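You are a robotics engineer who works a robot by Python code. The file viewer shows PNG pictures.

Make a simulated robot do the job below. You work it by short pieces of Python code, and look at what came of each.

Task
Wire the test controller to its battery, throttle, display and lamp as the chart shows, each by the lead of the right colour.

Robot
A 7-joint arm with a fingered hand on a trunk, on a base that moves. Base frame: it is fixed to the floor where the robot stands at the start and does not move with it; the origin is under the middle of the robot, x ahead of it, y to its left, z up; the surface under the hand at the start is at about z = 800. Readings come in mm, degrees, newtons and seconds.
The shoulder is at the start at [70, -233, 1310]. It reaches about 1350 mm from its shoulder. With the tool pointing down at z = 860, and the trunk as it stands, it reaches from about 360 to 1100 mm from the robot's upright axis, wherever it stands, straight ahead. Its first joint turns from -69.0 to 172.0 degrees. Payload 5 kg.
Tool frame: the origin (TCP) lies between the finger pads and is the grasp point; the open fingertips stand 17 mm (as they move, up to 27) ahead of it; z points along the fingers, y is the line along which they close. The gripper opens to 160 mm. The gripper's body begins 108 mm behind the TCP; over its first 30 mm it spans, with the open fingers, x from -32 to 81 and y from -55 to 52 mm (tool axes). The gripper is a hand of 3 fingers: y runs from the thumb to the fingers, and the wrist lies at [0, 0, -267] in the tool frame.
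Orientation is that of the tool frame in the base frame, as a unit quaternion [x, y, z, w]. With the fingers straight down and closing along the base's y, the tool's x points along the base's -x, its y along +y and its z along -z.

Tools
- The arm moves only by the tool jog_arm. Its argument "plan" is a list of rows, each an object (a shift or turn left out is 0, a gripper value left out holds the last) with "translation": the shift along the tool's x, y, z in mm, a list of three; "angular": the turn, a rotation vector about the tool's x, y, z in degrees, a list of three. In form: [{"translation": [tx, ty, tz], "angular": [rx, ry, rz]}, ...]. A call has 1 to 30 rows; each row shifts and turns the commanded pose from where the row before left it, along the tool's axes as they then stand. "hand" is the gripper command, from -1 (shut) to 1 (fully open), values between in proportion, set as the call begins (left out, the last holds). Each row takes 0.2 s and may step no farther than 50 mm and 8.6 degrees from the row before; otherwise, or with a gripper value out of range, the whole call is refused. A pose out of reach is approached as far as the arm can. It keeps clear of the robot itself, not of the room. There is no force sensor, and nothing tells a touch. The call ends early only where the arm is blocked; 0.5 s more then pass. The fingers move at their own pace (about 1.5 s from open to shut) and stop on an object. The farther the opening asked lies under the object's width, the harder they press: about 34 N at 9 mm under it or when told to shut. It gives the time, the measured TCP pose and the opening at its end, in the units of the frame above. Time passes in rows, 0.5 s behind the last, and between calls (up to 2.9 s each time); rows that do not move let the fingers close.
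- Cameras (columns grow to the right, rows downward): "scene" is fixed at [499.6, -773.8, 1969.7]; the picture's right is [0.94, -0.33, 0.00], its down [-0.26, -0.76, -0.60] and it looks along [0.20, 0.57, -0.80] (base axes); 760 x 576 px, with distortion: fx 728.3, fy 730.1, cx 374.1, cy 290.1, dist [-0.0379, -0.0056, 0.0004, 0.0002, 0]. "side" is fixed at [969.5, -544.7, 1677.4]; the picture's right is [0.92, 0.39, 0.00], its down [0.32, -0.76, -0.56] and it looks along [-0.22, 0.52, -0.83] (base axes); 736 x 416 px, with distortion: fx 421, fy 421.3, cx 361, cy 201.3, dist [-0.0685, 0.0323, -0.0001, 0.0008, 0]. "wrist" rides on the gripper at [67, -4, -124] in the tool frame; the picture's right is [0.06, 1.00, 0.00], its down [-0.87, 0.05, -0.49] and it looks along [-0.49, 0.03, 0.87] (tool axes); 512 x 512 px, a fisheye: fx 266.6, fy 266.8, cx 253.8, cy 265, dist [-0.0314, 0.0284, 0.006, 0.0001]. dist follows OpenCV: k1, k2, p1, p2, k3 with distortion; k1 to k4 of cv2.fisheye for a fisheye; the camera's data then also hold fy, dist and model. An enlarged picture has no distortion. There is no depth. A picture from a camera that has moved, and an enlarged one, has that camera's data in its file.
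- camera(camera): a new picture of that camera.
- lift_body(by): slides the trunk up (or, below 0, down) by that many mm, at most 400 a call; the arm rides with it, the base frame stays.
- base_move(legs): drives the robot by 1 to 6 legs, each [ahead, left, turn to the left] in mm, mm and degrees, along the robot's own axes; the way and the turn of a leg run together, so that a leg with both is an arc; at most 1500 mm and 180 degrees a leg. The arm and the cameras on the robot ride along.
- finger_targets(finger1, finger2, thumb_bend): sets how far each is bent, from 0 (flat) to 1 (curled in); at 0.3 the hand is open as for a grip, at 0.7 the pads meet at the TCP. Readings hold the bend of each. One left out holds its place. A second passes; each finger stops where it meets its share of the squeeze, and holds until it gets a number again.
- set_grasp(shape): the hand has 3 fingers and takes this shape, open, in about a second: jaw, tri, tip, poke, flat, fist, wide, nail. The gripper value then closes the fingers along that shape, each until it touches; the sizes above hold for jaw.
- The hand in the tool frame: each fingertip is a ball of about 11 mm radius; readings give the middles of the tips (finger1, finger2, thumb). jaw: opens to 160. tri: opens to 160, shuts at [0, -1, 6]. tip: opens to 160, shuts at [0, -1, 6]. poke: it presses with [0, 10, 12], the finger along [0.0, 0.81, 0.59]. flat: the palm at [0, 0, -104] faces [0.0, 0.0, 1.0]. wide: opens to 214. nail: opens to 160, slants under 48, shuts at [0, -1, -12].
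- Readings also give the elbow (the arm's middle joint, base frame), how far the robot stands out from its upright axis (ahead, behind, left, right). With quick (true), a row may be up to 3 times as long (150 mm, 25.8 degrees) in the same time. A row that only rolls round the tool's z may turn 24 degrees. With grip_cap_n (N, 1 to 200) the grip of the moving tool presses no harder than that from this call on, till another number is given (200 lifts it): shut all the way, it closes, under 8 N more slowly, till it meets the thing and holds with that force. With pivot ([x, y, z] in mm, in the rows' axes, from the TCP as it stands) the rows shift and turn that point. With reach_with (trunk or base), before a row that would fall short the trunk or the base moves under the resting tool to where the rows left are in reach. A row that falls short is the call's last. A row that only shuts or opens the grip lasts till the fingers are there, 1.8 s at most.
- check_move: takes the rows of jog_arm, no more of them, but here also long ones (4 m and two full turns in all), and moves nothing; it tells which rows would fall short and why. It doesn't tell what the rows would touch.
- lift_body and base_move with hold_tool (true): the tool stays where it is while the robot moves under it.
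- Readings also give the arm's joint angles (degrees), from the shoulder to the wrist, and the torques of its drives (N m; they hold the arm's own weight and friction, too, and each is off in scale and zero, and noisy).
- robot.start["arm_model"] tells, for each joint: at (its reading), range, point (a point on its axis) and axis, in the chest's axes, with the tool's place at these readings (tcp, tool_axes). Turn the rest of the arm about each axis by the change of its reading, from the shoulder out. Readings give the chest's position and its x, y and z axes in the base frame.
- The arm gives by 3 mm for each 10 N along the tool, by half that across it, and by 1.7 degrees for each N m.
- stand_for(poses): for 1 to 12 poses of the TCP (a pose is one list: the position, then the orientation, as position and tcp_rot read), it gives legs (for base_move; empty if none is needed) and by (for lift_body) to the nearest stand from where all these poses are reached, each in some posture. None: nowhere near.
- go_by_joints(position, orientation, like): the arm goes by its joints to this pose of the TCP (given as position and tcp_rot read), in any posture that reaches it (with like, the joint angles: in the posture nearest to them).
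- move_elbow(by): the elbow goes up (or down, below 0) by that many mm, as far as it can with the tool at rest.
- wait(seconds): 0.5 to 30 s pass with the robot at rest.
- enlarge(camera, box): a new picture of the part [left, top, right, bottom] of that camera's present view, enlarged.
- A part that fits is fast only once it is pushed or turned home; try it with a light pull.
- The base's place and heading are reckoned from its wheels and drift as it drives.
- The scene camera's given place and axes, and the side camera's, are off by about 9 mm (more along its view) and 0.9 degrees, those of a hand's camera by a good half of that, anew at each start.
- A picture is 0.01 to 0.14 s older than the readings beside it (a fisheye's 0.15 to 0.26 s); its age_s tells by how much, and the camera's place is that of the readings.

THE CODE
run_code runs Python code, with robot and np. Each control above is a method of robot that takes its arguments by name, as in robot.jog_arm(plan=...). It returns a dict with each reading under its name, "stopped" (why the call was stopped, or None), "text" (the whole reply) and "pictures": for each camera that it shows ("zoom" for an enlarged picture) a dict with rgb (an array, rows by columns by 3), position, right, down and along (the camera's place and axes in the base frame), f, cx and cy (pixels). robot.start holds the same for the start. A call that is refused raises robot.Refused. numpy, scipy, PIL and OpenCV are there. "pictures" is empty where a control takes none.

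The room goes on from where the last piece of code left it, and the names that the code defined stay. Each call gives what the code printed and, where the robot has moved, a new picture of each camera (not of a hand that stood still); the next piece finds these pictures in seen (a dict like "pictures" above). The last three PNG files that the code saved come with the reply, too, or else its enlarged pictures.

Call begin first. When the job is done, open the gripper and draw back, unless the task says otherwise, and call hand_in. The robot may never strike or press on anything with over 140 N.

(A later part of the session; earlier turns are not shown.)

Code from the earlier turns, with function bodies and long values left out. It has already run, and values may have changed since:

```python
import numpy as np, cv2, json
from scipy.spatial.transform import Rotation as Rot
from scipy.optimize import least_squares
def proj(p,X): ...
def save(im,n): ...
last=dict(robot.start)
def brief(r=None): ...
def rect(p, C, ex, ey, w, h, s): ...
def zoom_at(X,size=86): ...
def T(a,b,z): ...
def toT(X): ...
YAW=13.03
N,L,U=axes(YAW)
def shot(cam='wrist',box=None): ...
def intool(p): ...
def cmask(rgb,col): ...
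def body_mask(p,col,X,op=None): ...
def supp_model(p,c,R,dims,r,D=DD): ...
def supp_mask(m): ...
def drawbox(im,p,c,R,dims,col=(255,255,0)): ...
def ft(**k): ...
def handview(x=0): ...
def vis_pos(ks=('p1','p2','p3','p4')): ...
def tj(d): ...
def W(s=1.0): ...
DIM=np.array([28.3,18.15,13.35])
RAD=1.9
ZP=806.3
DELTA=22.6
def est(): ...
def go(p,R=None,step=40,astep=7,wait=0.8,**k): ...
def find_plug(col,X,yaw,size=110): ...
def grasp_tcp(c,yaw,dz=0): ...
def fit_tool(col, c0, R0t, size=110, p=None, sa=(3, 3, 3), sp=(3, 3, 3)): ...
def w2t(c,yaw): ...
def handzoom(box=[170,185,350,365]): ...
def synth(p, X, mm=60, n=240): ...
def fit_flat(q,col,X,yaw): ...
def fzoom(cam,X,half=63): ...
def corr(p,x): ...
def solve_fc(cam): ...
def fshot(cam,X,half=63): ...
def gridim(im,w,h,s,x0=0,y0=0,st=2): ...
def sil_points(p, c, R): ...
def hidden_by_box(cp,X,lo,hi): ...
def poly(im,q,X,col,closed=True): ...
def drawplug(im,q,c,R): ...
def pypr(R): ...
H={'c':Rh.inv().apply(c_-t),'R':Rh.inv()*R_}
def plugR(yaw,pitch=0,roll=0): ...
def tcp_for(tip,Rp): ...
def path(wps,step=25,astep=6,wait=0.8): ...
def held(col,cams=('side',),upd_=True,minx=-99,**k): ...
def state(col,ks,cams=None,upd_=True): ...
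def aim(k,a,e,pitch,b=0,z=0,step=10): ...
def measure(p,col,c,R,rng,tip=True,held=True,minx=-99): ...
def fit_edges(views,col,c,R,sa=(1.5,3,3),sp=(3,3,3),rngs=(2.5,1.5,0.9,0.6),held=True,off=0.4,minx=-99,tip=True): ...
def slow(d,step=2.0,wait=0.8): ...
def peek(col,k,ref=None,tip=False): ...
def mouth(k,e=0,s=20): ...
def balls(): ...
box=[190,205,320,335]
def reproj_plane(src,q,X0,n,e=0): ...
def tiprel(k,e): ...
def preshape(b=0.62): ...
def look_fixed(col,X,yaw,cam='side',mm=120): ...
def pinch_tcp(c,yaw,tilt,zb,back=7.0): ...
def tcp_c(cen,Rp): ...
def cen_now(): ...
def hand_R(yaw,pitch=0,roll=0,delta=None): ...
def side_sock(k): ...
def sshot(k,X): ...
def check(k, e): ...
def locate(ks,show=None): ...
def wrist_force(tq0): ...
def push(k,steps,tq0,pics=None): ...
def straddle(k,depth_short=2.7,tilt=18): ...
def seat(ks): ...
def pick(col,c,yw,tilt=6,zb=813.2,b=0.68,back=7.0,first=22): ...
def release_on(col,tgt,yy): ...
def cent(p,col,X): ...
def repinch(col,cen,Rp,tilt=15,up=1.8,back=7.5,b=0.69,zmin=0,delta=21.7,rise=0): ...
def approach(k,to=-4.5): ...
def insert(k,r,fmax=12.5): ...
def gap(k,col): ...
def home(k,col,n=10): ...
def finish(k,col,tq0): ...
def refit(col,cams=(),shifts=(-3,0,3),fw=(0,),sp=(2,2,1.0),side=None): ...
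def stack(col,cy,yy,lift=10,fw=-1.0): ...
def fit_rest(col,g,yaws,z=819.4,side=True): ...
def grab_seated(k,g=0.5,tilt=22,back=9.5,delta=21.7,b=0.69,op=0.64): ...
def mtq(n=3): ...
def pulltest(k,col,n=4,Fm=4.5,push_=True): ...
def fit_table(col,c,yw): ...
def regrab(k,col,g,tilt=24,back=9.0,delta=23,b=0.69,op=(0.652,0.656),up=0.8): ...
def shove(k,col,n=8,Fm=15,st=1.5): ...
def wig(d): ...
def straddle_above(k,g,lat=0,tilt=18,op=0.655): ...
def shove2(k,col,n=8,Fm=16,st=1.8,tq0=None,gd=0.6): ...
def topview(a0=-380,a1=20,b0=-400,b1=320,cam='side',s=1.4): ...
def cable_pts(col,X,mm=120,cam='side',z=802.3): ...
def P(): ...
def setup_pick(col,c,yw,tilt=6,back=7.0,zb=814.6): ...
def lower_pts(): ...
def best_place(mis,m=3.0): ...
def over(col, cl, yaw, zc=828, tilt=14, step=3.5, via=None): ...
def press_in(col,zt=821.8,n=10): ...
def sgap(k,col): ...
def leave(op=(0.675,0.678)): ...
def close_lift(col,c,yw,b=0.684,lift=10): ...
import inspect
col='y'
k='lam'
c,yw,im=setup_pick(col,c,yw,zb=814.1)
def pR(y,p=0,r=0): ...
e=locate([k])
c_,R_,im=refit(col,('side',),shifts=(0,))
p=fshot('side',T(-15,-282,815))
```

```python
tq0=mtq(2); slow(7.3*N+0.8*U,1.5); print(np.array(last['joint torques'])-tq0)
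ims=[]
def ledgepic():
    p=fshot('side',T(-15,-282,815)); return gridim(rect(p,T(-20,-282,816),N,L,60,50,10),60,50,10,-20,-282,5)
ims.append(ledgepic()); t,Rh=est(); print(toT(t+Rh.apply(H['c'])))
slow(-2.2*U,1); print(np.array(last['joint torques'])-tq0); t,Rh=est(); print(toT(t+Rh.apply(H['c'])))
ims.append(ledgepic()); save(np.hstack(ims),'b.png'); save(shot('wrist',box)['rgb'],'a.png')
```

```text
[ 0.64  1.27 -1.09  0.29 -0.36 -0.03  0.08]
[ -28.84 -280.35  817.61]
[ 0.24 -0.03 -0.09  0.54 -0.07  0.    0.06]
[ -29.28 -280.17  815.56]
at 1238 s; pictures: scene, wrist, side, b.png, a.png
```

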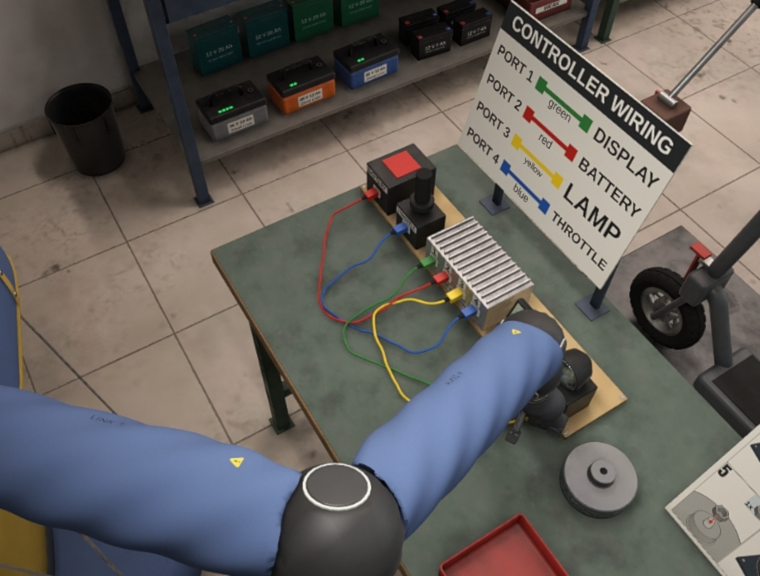

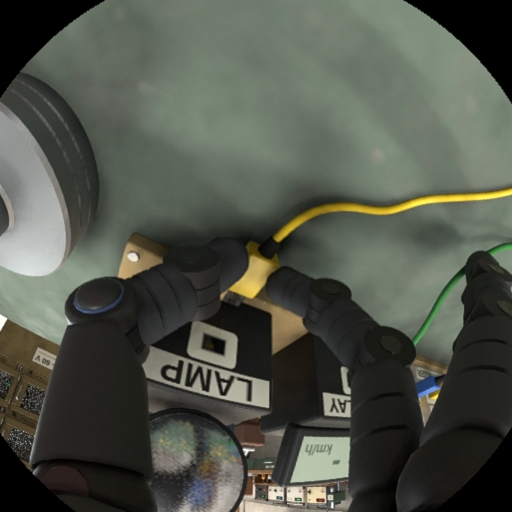

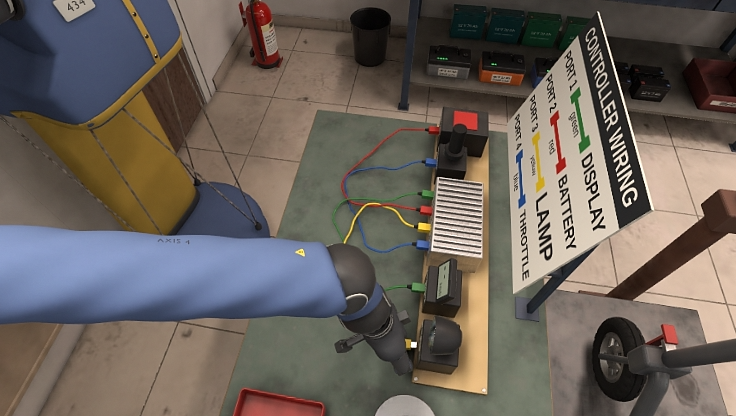

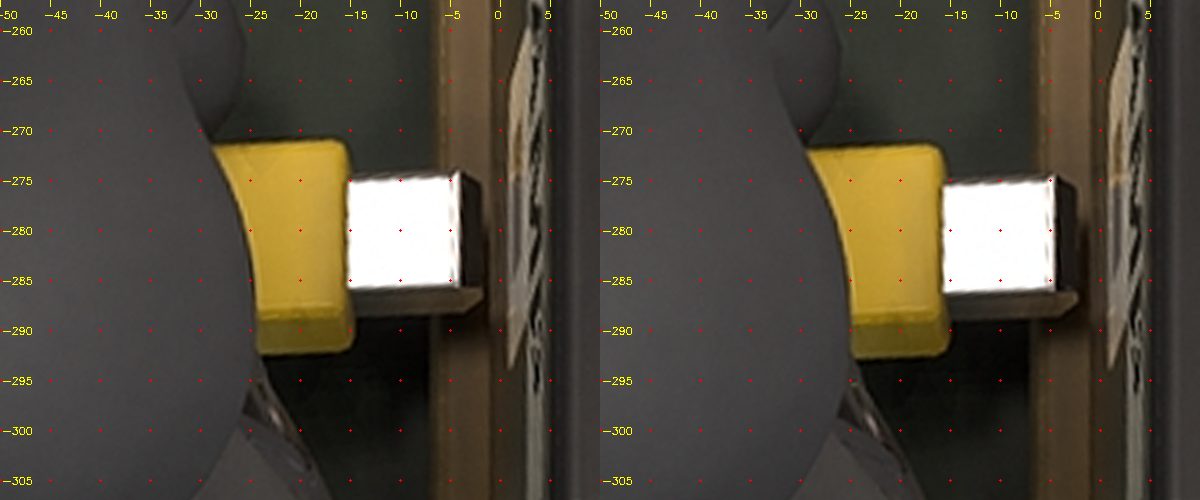

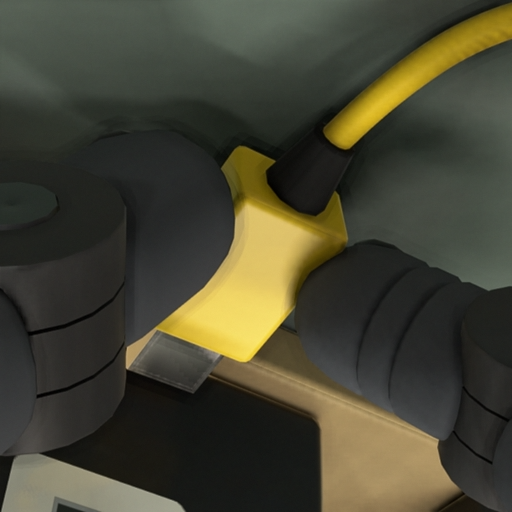

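```python
slow(-2.2*U+0.9*N,1); print(np.array(last['joint torques'])-tq0); t,Rh=est(); cg=t+Rh.apply(H['c']); print(toT(cg))
ims=[ledgepic()]; w=[shot('wrist',box)['rgb']]
ft(finger2=0.655,thumb_bend=0.655); W(0.5); brief(); ims.append(ledgepic()); w.append(shot('wrist',box)['rgb'])
save(np.hstack(ims),'b.png'); save(np.hstack(w),'a.png')
```

```text
[-0.87  1.67 -0.26  1.19 -0.15 -0.2   0.05]
[ -28.1  -280.51  813.27]
t 1240.6 pos [939.3, -299.5, 823.9] ypr [41.89 15.2  -1.15] w 135.6 bend [0.0, 0.65, 0.65] tips [[15.1, 125.7, -16.5], [-15.2, 21.3, 6.4], [-0.3, -22.1, 5.7]] stop None
at 1241 s; pictures: scene, wrist, side, b.png, a.png
```

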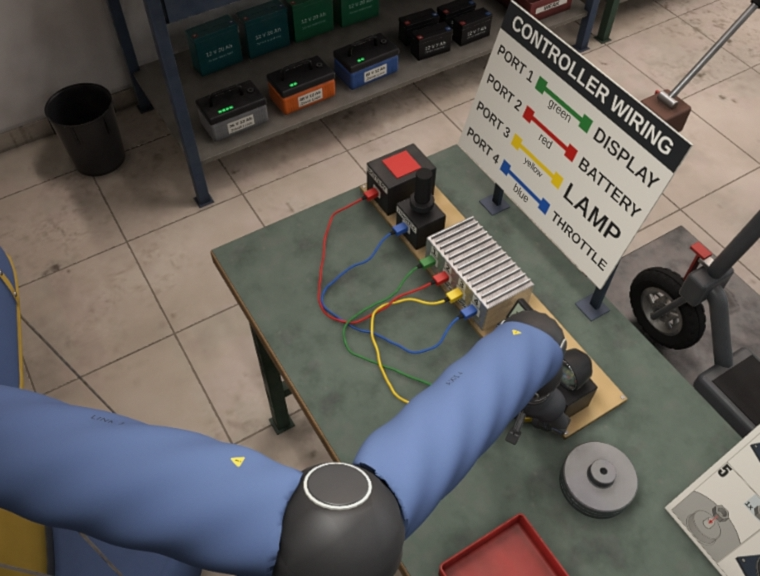

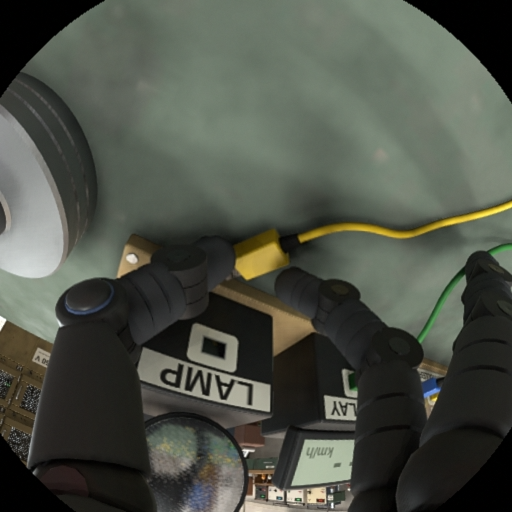

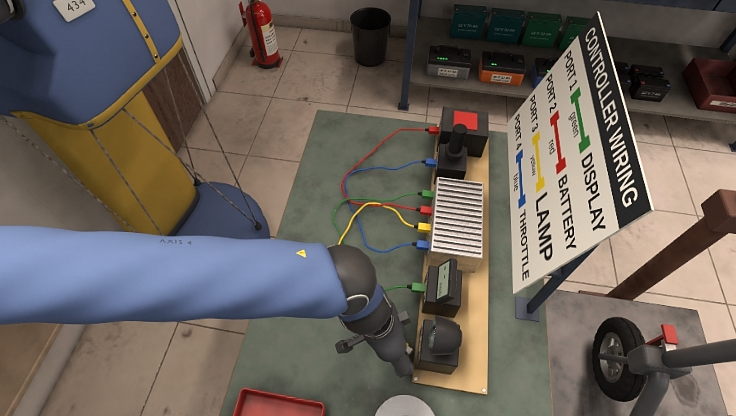

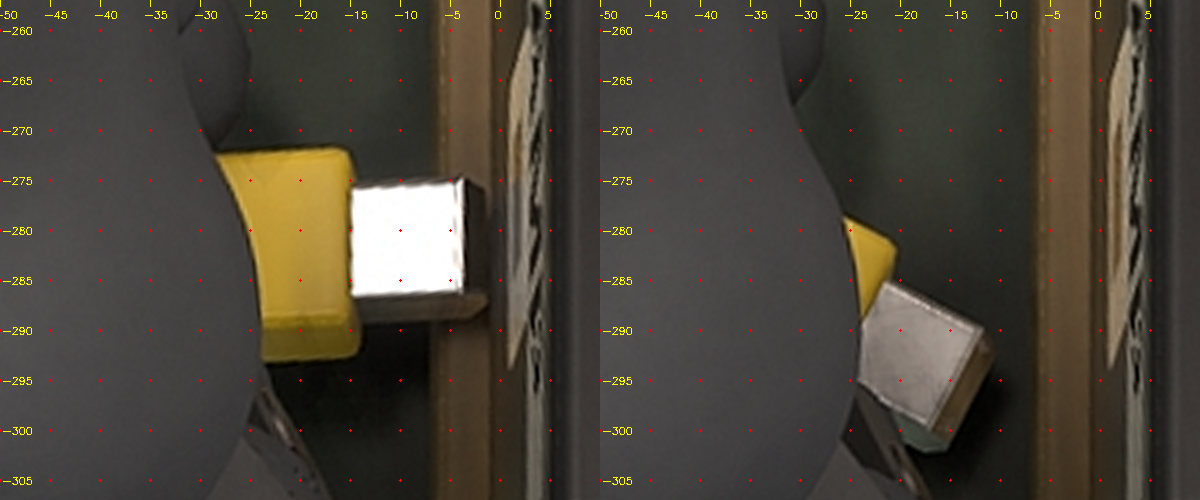

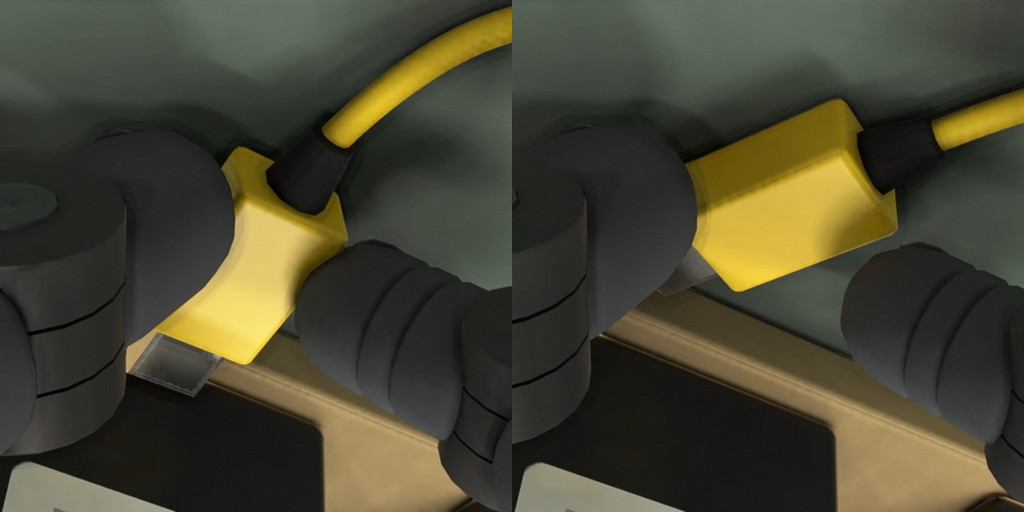

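```python
slow(8*U,3,0.3); slow(-12*N+14*U,5); ft(finger2=0.62,thumb_bend=0.62); brief()
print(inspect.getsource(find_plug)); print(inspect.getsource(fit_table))
c,yw,im=fit_table(col,T(-36,-279,ZP),-22); print(toT(c),yw); save(im,'a.png'); save(topview(),'b.png')
```

```text
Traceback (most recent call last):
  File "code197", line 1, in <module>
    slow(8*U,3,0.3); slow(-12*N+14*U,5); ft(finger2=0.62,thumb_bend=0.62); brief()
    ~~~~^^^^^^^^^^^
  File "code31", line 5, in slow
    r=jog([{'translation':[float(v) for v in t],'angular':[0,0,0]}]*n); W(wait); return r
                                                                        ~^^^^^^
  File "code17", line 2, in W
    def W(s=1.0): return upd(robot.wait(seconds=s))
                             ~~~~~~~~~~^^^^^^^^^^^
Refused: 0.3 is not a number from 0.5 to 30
at 1242 s; pictures: scene, wrist, side
```

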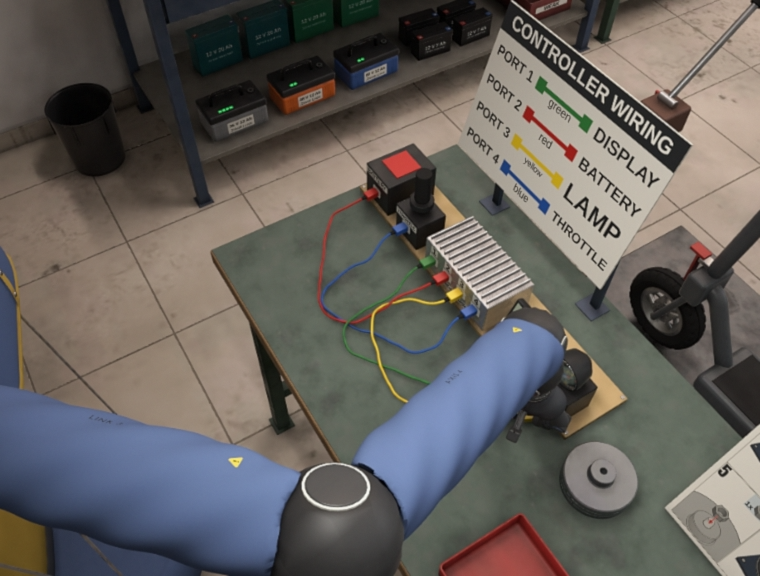

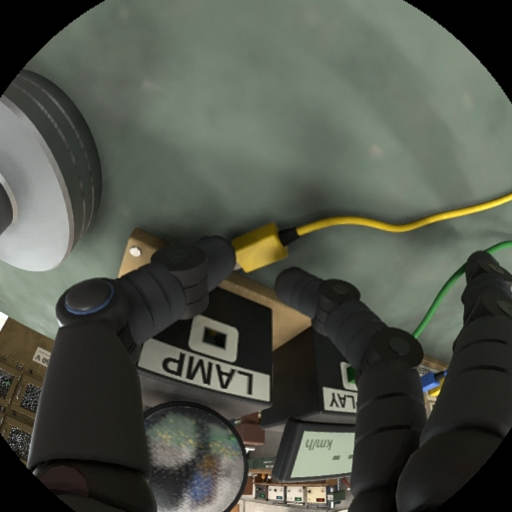

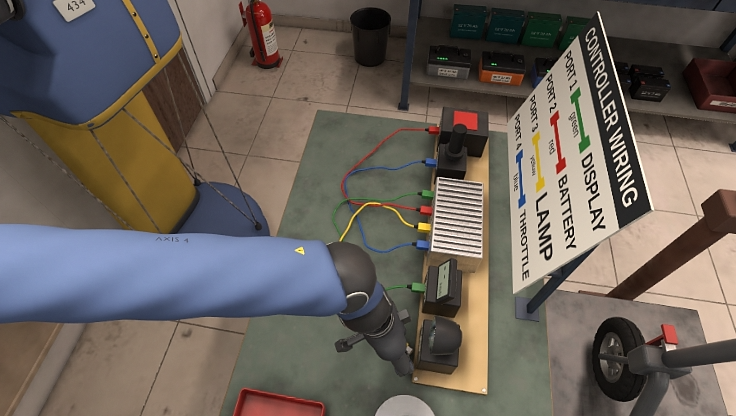

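```python
W(0.5); slow(-12*N+14*U,5); ft(finger2=0.62,thumb_bend=0.62); brief()
c,yw,im=fit_table(col,T(-36,-279,ZP),-22); print(toT(c),yw); save(im,'a.png'); save(topview(),'b.png')
```

```text
t 1244.9 pos [926.9, -301.3, 845.4] ypr [41.75 15.15 -1.23] w 141.0 bend [0.0, 0.62, 0.62] tips [[15.1, 125.7, -16.5], [-15.0, 27.8, 5.7], [0.0, -27.8, 5.5]] stop None
edges [ -35.11 -279.49  806.31] [-14.57   0.01   0.04] res 0.20
[ -35.11 -279.49  806.3 ] -14.573653161375335
at 1245 s; pictures: scene, wrist, side, a.png, b.png
```

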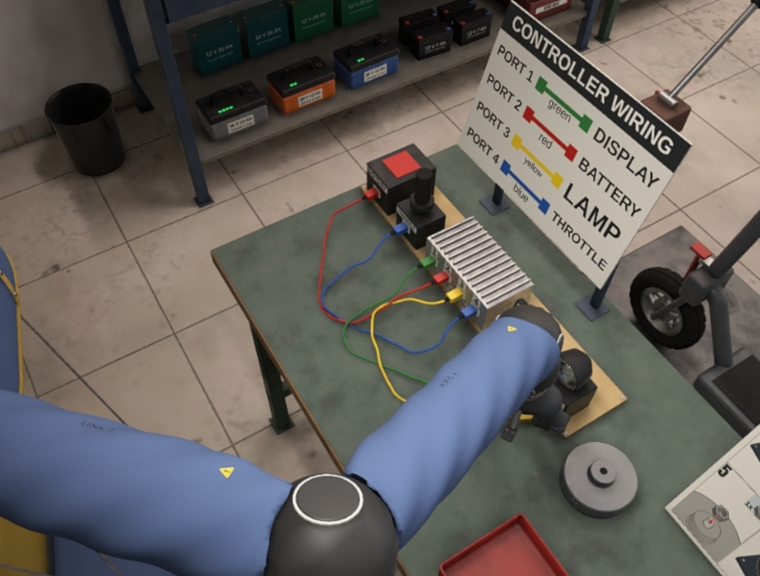

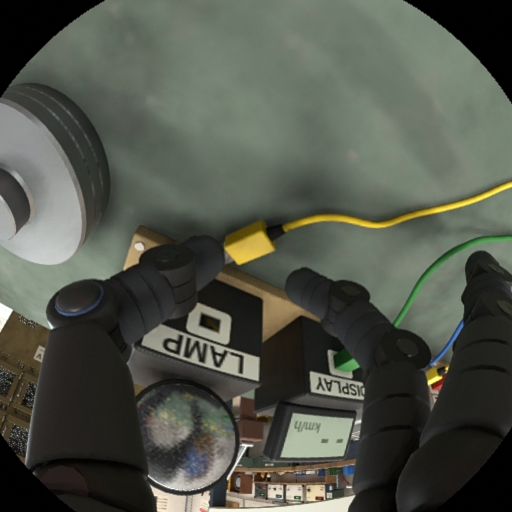

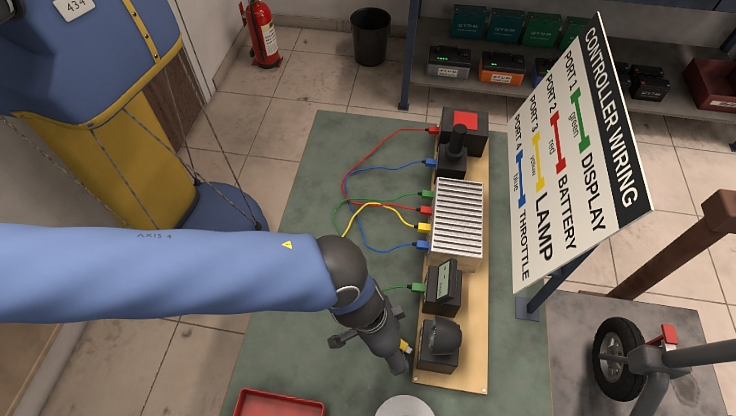

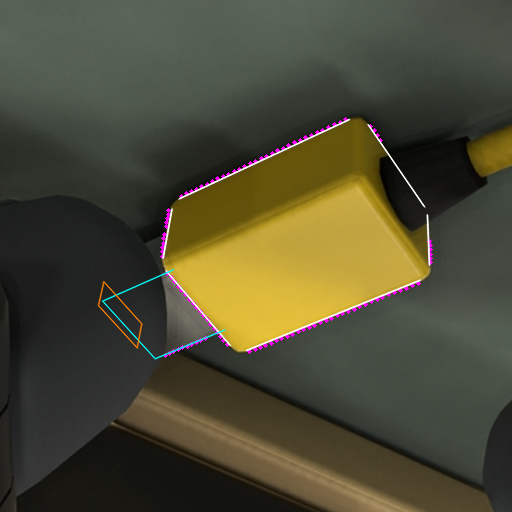

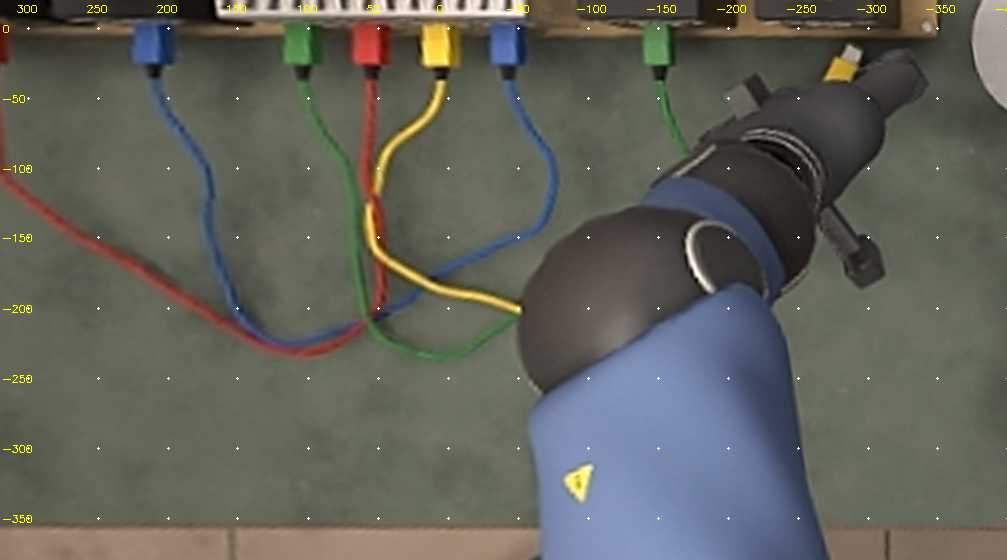

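```python
print(DELTA); D0=DELTA; DELTA=29.0
p,R=pinch_tcp(c,yw,11,838,7.0); go(p,R,step=5,astep=2.5); brief(); print(toT(balls()))
save(shot('wrist',box)['rgb'],'a.png')
```

```text
22.6
t 1248.6 pos [929.1, -291.2, 841.2] ypr [15.12 10.64 -3.62] w 141.1 bend [0.0, 0.62, 0.62] tips [[15.1, 125.7, -16.5], [-15.0, 27.8, 5.7], [0.0, -27.8, 5.5]] stop None
[[ -70.43 -150.02  847.34]
 [ -34.43 -247.92  837.21]
 [ -47.89 -303.91  838.13]]
at 1249 s; pictures: scene, wrist, side, a.png
```

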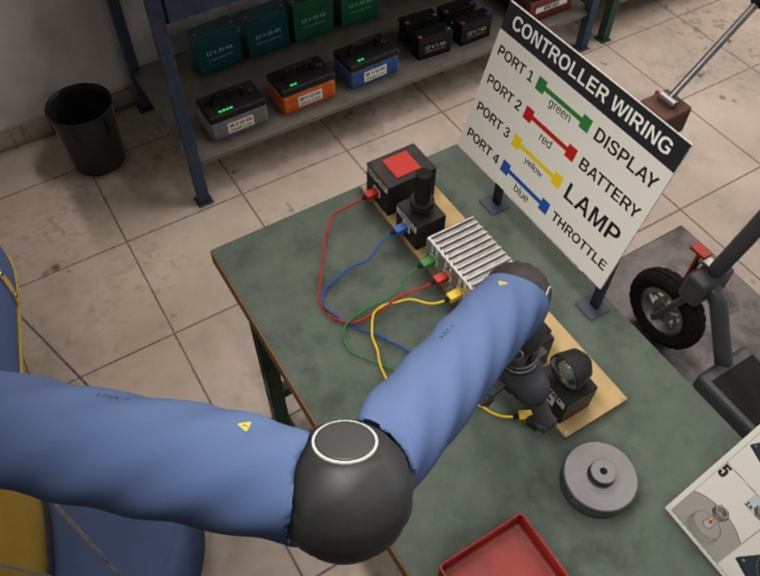

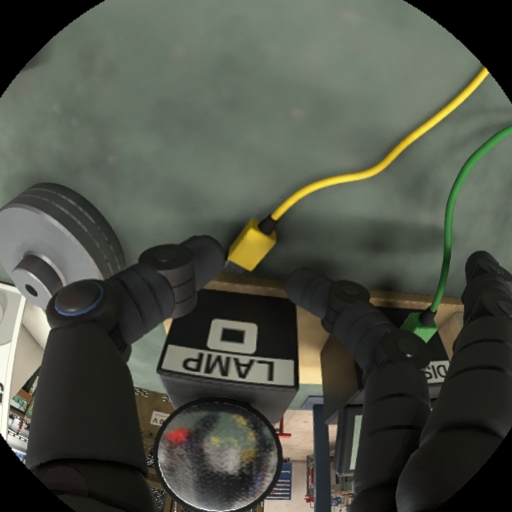

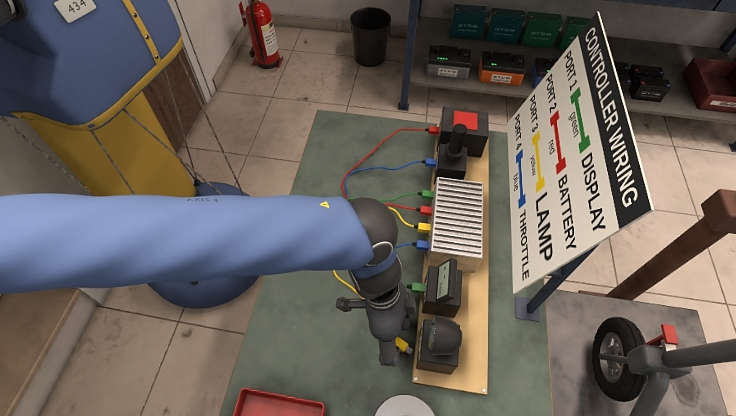

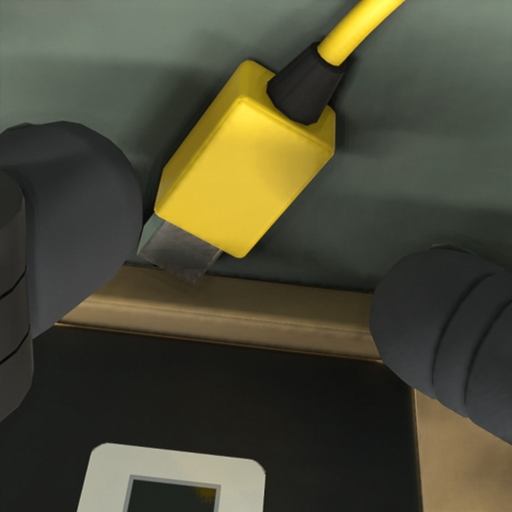

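```python
pw=shot('wrist'); ps=fshot('side',T(-60,-170,830)); Cs=ps['position']; print(toT(Cs), pw.keys())
tv=np.array([(-35,-151),(-60,-155),(-85,-167),(-105,-173),(-125,-170),(-150,-147)],float)
tvi=np.array([np.interp(np.linspace(0,5,200),range(6),tv[:,i]) for i in (0,1)]).T
zw=zoom_at(T(-80,-172,825),200); m=cmask(zw['rgb'],'g')>0
ov=zw['rgb'].copy()
for a_,b_ in tvi[::12]:
    P0=T(a_,b_,800); zs=np.arange(800,865,0.5); pts=[P0+(Cs-P0)*(z-800)/(Cs[2]-800) for z in zs]
    hit=[]
    for q in pts:
        u,v=proj(zw,q)
        if 0<=u<m.shape[1]-1 and 0<=v<m.shape[0]-1 and m[int(v),int(u)]: hit.append(q)
    if hit: print(toT(np.mean(hit,0)).round(1),len(hit))
save(ov,'a.png')
```

```text
[ -74.07 -530.62 1672.2 ] dict_keys(['position', 'right', 'down', 'along', 'f', 'cx', 'cy', 'fy', 'dist', 'model', 'age_s', 'rgb', 'tcp', 'R', 'cam', 'tips', 'fixed'])
[ -37.9 -178.7  863.8] 4
[ -44.5 -176.3  855.5] 18
[ -51.6 -176.7  853.8] 24
[ -58.6 -176.8  851.5] 31
[ -65.7 -178.8  849.8] 34
[ -72.8 -182.3  850. ] 35
[ -79.9 -184.7  847.8] 40
[ -86.5 -186.4  845. ] 43
[ -92.4 -186.2  840.5] 37
[ -98.1 -187.6  839.5] 29
[-103.8 -189.9  841.2] 22
[-109.7 -188.2  839.2] 22
[-115.4 -187.2  839. ] 21
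[-121.1 -187.   840.5] 21
[-128.  -181.1  838.5] 21
[-135.4 -173.3  835.8] 22
[-142.7 -166.7  836. ] 23
at 1249 s; pictures: a.png
```

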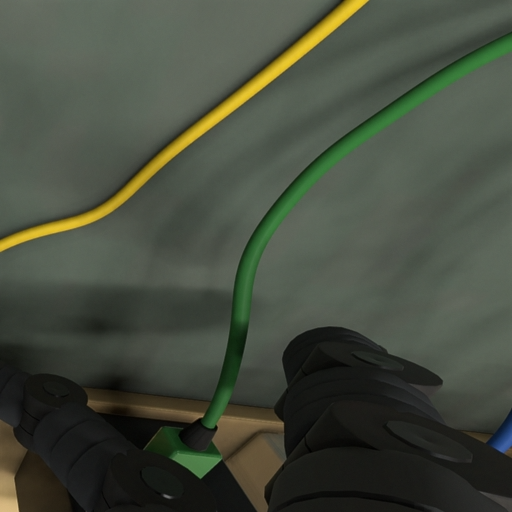

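```python
c,yw,im=setup_pick(col,c,yw,tilt=11,back=7.0,zb=813.2); print(toT(balls())); print(sgap('dis',None)[0])
save(shot('wrist',box)['rgb'],'a.png')
```

```text
edges [ -35.61 -280.52  806.48] [-14.69   0.23  -0.07] res 0.19
edges [ -36.23 -280.19  806.5 ] [-14.75   0.21  -0.09] res 0.22
balls [[-8.7, 22.1, 5.9], [-3.6, -19.7, 7.8]] [812.21 814.09] [62.14, -6.47, 14.39, -6.49, 1.31, -0.06, -0.27] [0.0, 0.66, 0.65]
[[ -69.38 -149.32  821.59]
 [ -33.65 -256.62  812.21]
 [ -48.56 -295.91  814.09]]
0.10000000000000142
at 1255 s; pictures: scene, wrist, side, a.png
```

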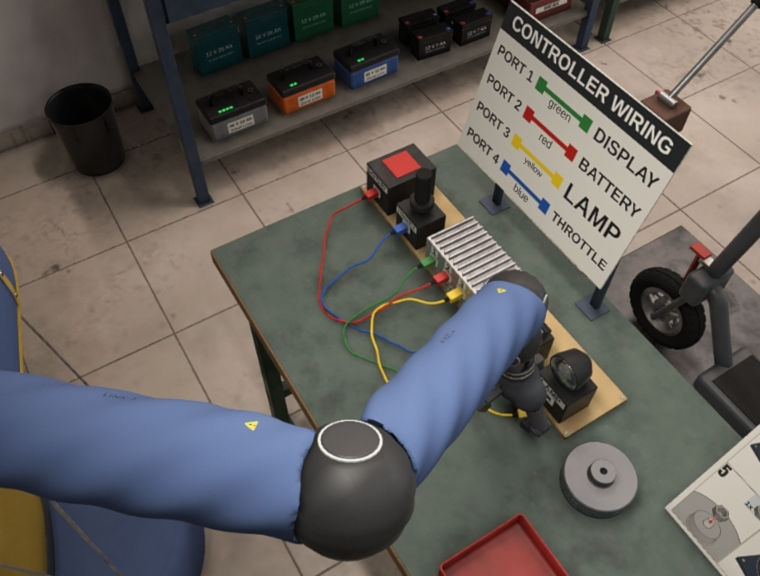

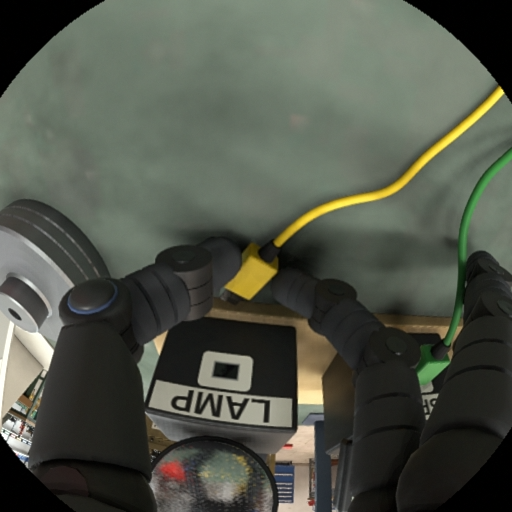

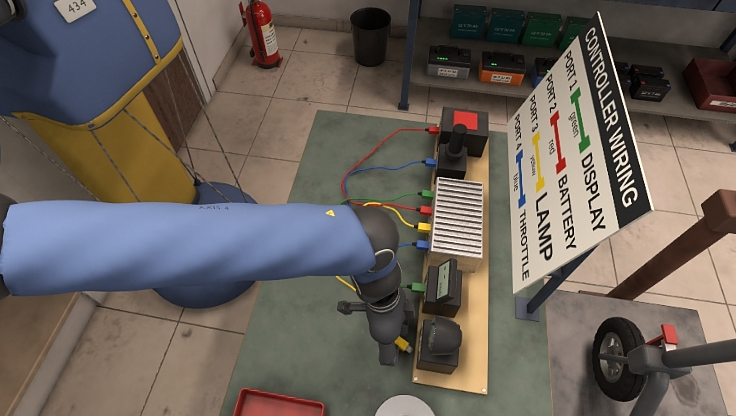

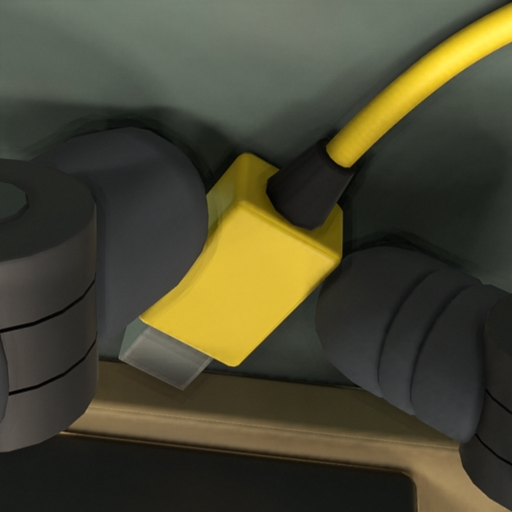

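```python
c2,R2=close_lift(col,c,yw,b=0.686,lift=10); DELTA=D0
t,Rh=est(); print('balls in plug frame',R2.inv().apply(balls()[1:]-c2))
```

```text
t 1257.3 pos [928.5, -290.5, 818.4] ypr [14.55 10.13 -4.08] w 132.3 bend [0.0, 0.69, 0.66] tips [[15.1, 125.7, -16.5], [-15.0, 12.4, 5.1], [0.4, -19.0, 4.0]] stop None
[814.94 815.51]
t 1259.6 pos [929.7, -290.4, 828.7] ypr [14.55 10.13 -4.08] w 132.3 bend [0.0, 0.69, 0.66] tips [[15.1, 125.7, -16.5], [-15.0, 12.4, 5.1], [0.4, -19.0, 4.0]] stop None
held: cen [ -32.72 -279.27  816.25] ypr [-22.47   9.6    2.92] in tool [-14.15  -3.58  15.47] n 37 res 0.66
balls in plug frame [[ -8.99  13.38  10.2 ]
 [ -2.71 -21.02  11.47]]
at 1260 s; pictures: scene, wrist, side, a.png, b.png
```

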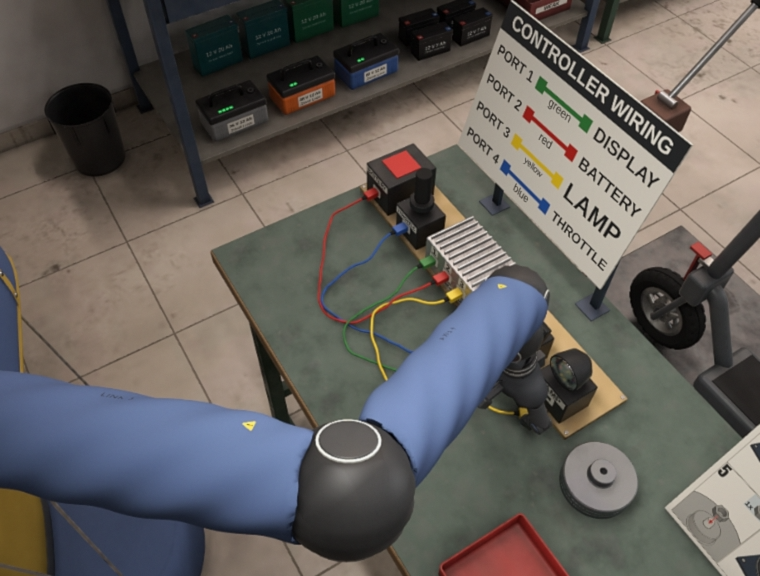

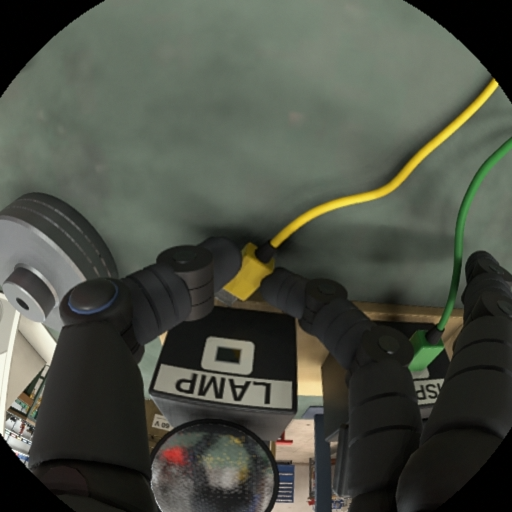

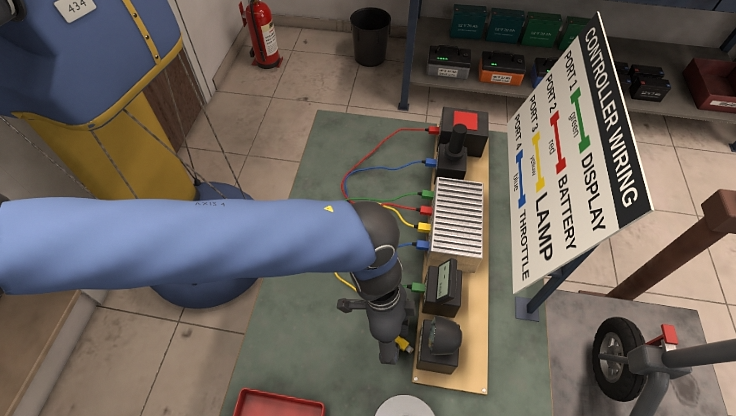

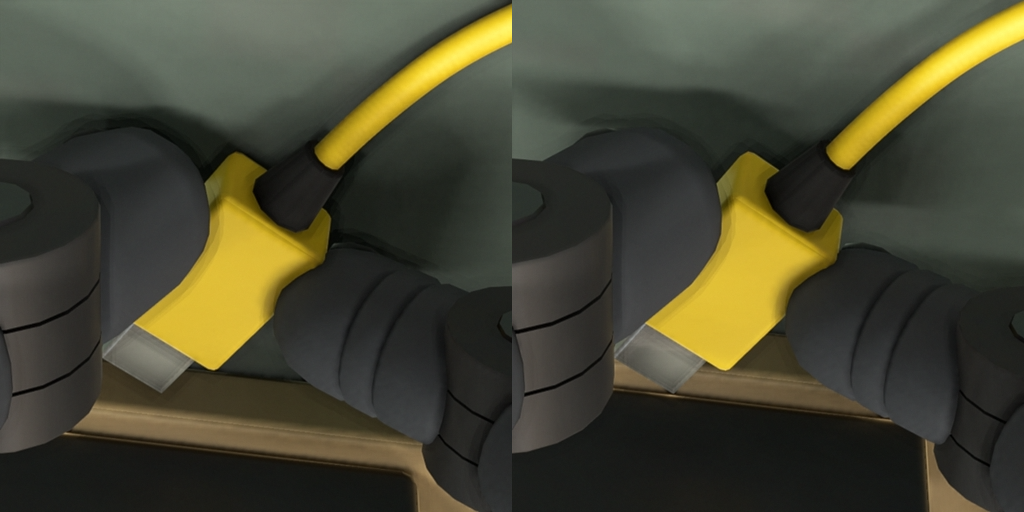

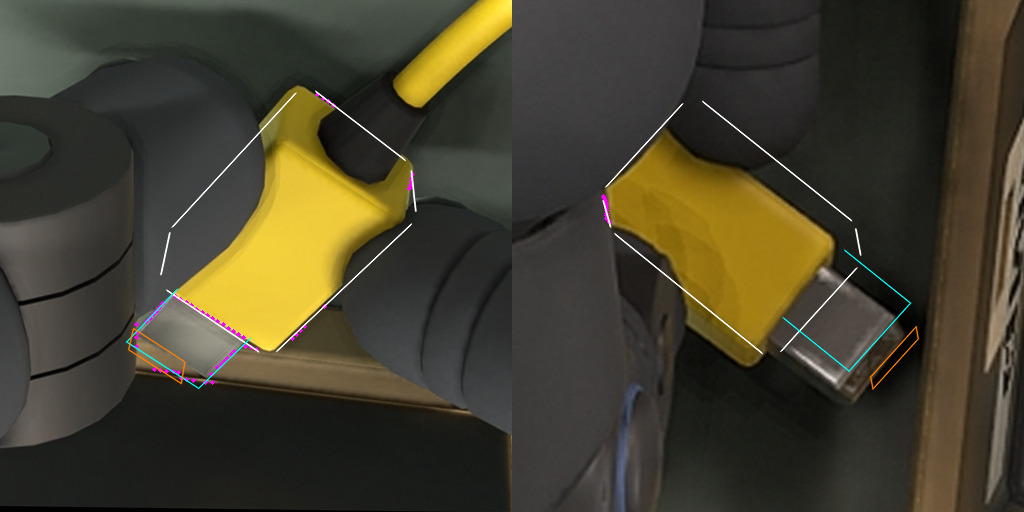

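```python
def refit2(col,side=True,rolls=(-6,0,6,12),dys=(-2,0,2),c0=None,R0_=None):
    t,Rh=est(); cw=t+Rh.apply(H['c']) if c0 is None else c0; Rw=Rh*H['R'] if R0_ is None else R0_
    vw=zoom_at(cw+Rw.apply([6,0,0]),115); vs=[vw]+([fshot('side',cw)] if side else []); out=[]
    for ro in rolls:
        for dy in dys:
            try: c_,R_,x,im,res=fit_edges(vs,col,cw+Rw.apply([0,dy,0]),Rw*Rot.from_euler('x',ro,degrees=True),sa=(5,5,5),sp=(2.5,2.5,2.5))
            except Exception as ex_: continue
            n=sum(len(measure(v,col,c_,R_,0.5,tip=False)[0]) for v in vs); out.append((n-20*res,c_,R_,im,res,n))
    out.sort(key=lambda o:-o[0])
    for o in out[:4]: print('  ',toT(o[1]),pypr(o[2]),o[5],'%.2f'%o[4])
    _,c_,R_,im,res,n=out[0]; H.update(c=Rh.inv().apply(c_-t),R=Rh.inv()*R_)
    print('in tool',H['c'],'balls in plug frame',R_.inv().apply(balls()[1:]-c_).round(1).tolist())
    return c_,R_,im
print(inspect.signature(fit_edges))
c_,R_,im=refit2(col,c0=T(-35.5,-281.5,817),R0_=pR(-19,0,0)); save(im,'a.png')
```

```text
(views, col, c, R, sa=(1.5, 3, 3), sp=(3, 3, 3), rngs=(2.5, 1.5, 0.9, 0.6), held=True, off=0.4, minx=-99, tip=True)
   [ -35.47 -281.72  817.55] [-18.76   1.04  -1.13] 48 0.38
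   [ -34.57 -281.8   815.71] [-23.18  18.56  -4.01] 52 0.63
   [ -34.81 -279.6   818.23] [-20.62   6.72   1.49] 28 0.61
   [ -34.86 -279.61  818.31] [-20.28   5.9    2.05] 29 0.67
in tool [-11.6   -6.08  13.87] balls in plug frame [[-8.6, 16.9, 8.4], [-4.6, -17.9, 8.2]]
at 1260 s; pictures: a.png
```

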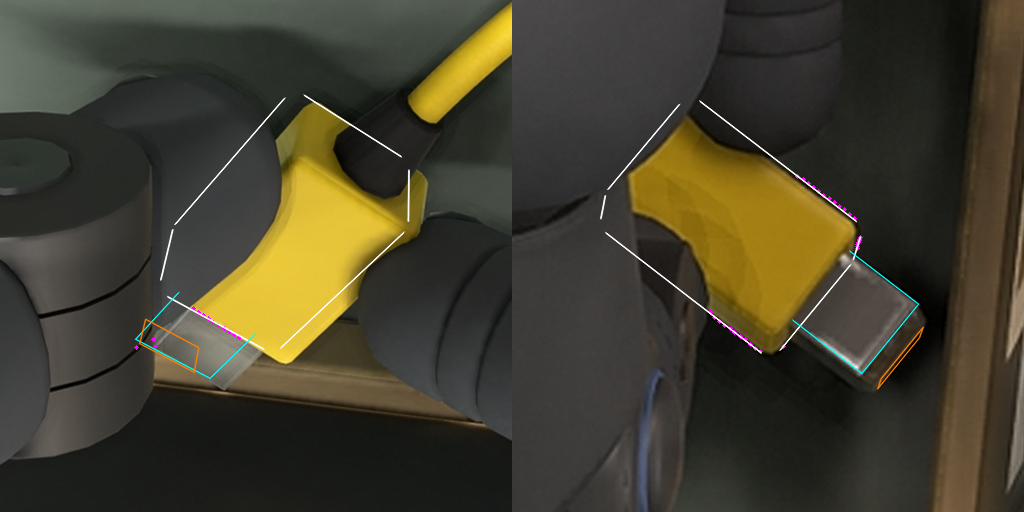

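```python
print(DIM,RAD)
cw=T(-35.5,-281.5,817); Rw=pR(-19,0,0); vw=zoom_at(cw+Rw.apply([6,0,0]),115)
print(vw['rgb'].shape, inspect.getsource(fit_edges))
```

```text
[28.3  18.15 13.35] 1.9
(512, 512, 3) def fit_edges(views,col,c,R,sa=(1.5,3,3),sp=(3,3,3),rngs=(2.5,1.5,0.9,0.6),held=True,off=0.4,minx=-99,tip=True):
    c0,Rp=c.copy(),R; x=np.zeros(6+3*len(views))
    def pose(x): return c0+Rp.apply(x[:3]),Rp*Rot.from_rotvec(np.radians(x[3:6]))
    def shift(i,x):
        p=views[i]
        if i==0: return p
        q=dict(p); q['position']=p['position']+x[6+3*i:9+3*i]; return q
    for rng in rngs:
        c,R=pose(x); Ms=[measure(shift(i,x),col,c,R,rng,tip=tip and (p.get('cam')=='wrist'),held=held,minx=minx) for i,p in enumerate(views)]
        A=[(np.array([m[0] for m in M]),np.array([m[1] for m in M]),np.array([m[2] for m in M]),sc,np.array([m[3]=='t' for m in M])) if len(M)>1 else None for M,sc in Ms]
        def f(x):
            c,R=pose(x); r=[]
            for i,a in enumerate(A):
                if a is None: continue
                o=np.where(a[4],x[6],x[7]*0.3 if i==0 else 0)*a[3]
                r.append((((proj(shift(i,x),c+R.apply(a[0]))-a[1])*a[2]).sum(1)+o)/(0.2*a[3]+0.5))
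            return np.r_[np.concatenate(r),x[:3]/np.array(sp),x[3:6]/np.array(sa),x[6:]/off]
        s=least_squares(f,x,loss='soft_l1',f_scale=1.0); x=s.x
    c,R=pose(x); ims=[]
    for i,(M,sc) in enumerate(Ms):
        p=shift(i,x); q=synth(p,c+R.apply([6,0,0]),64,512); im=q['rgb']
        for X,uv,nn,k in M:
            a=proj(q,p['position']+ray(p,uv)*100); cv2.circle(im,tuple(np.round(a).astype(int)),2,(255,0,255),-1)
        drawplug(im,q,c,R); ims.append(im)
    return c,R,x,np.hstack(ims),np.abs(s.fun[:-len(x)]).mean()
at 1260 s; pictures: 3111_zoom.png
```

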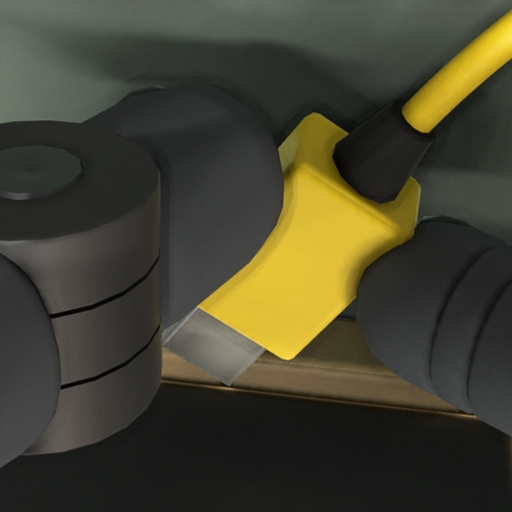

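```python
hx,hy,hz=DIM/2-0.5
Xs=np.array([(-hx,-hy,-hz),(-hx,hy,-hz),(-hx,-hy,hz),(-hx,hy,hz),(hx,hy,hz),(hx,-hy,hz),(25.5,5.5,4)])
uv=np.array([(313,111),(421,181),(303,163),(413,237),(289,361),(196,307),(227,385)],float)
def f(x):
    R=Rw*Rot.from_rotvec(np.radians(x[3:])); return (proj(vw,cw+x[:3]+R.apply(Xs))-uv).ravel()
s=least_squares(f,np.zeros(6)); c1=cw+s.x[:3]; R1=Rw*Rot.from_rotvec(np.radians(s.x[3:])); print(toT(c1),pypr(R1),s.fun.round(1))
c_,R_,x,im,res=fit_edges([vw,fshot('side',c1)],col,c1,R1,sa=(4,4,4),sp=(2,2,2),off=0.7); print(toT(c_),pypr(R_),res,x[6:]); save(im,'a.png')
print(R_.inv().apply(balls()[1:]-c_).round(1))
```

```text
[ -31.03 -279.44  814.17] [-17.84   3.61   2.22] [ 0.1  2.4 -3.8  0.6  1.2  2.1  3.  -0.5  4.2 -0.2 -8.4 -7.   3.7  2.5]
[ -32.99 -279.59  816.32] [-21.27   8.74   4.48] 0.708741986273014 [ 0.18 -0.48 -0.   -0.1  -0.69 -0.14]
[[ -8.9  14.3   9.5]
 [ -3.3 -20.2  12. ]]
at 1260 s; pictures: a.png
```

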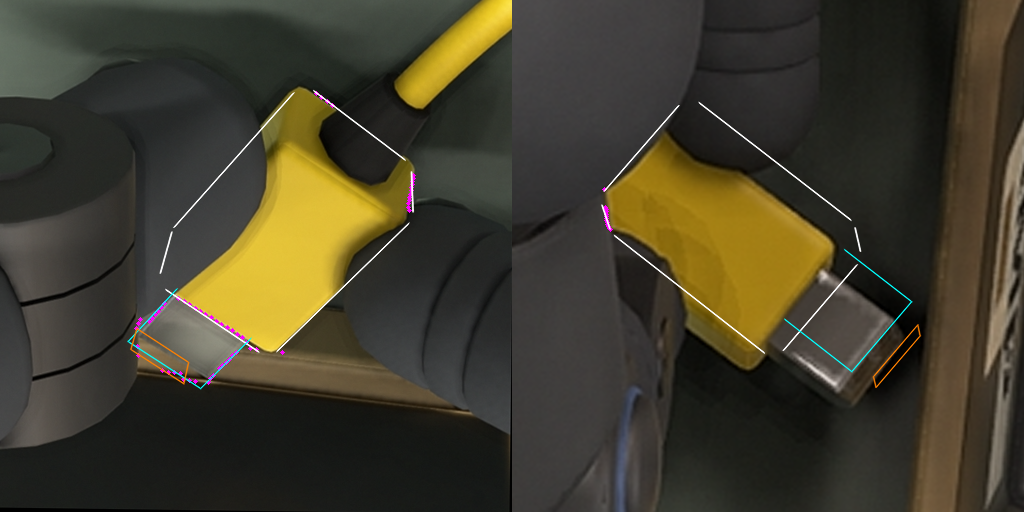

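```python
t,Rh=est(); c_,R_,x,im,res=fit_edges([vw],col,c1+[-2,0,2.5],pR(-19,2,3),sa=(3,3,3),sp=(2,2,1)); print(toT(c_),pypr(R_),res)
H.update(c=Rh.inv().apply(c_-t),R=Rh.inv()*R_)
path([tcp_c(T(-48,-279,817),pR(-10,2,2)), tcp_c(T(-58,-281,817),pR(YAW,2,0))],step=3,astep=1.5)
e=locate([k]); print(e); brief()
def refit3(col,e,rolls=(-4,0,4),pits=(-3,0,3),dzs=(0,)):
    t,Rh=est(); cw=t+Rh.apply(H['c']); Rw=Rh*H['R']
    vw=zoom_at(cw+Rw.apply([6,0,0]),115); sd=dict(fshot('side',cw)); sd['position']=sd['position']-e; vs=[vw,sd]; out=[]
    dv=cw-vw['position']; dv/=np.linalg.norm(dv)
    for ro in rolls:
        for pi in pits:
          for dz in dzs:
            try: c_,R_,x,im,res=fit_edges(vs,col,cw+dz*dv,Rw*Rot.from_euler('xy',[ro,pi],degrees=True),sa=(4,4,4),sp=(2.5,2.5,2.5))
            except Exception as ex_: continue
            ns=[len(measure(v,col,c_,R_,0.5,tip=False)[0]) for v in vs]; out.append((np.sum(np.sqrt(ns))-3*res,c_,R_,im,res,ns))
    out.sort(key=lambda o:-o[0])
    for o in out[:4]: print('  ',toT(o[1]),pypr(o[2]),o[5],'%.2f'%o[4])
    _,c_,R_,im,res,n=out[0]; H.update(c=Rh.inv().apply(c_-t),R=Rh.inv()*R_)
    print('in tool',H['c'],'balls in plug frame',R_.inv().apply(balls()[1:]-c_).round(1).tolist())
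    return c_,R_,im
c_,R_,im=refit3(col,e,dzs=(-2.5,0)); save(im,'a.png')
```

```text
[ -33.54 -279.62  816.84] [-20.64   8.84   5.81] 0.7560125973647961
   lam ok hole -1.62 -1.06 bezel -1.58 -1.18
[ 0.17 -1.65 -0.9 ]
t 1265.7 pos [909.2, -304.9, 831.1] ypr [47.75  1.36 -4.86] w 132.3 bend [0.0, 0.69, 0.66] tips [[15.1, 125.7, -16.5], [-15.0, 12.4, 5.1], [0.4, -19.0, 4.0]] stop None
   [ -58.89 -281.9   820.4 ] [15.35 -6.28  0.22] [44, 2] 0.12
   [ -58.89 -281.91  820.39] [15.31 -6.26  0.  ] [44, 2] 0.12
   [ -58.88 -281.9   820.38] [15.31 -6.26  0.01] [44, 2] 0.12
   [ -58.89 -281.9   820.39] [15.34 -6.27  0.22] [44, 2] 0.12
in tool [-11.66  -4.1   11.78] balls in plug frame [[-6.9, 16.1, 4.6], [-3.7, -18.5, 8.4]]
at 1266 s; pictures: scene, wrist, side, a.png
```

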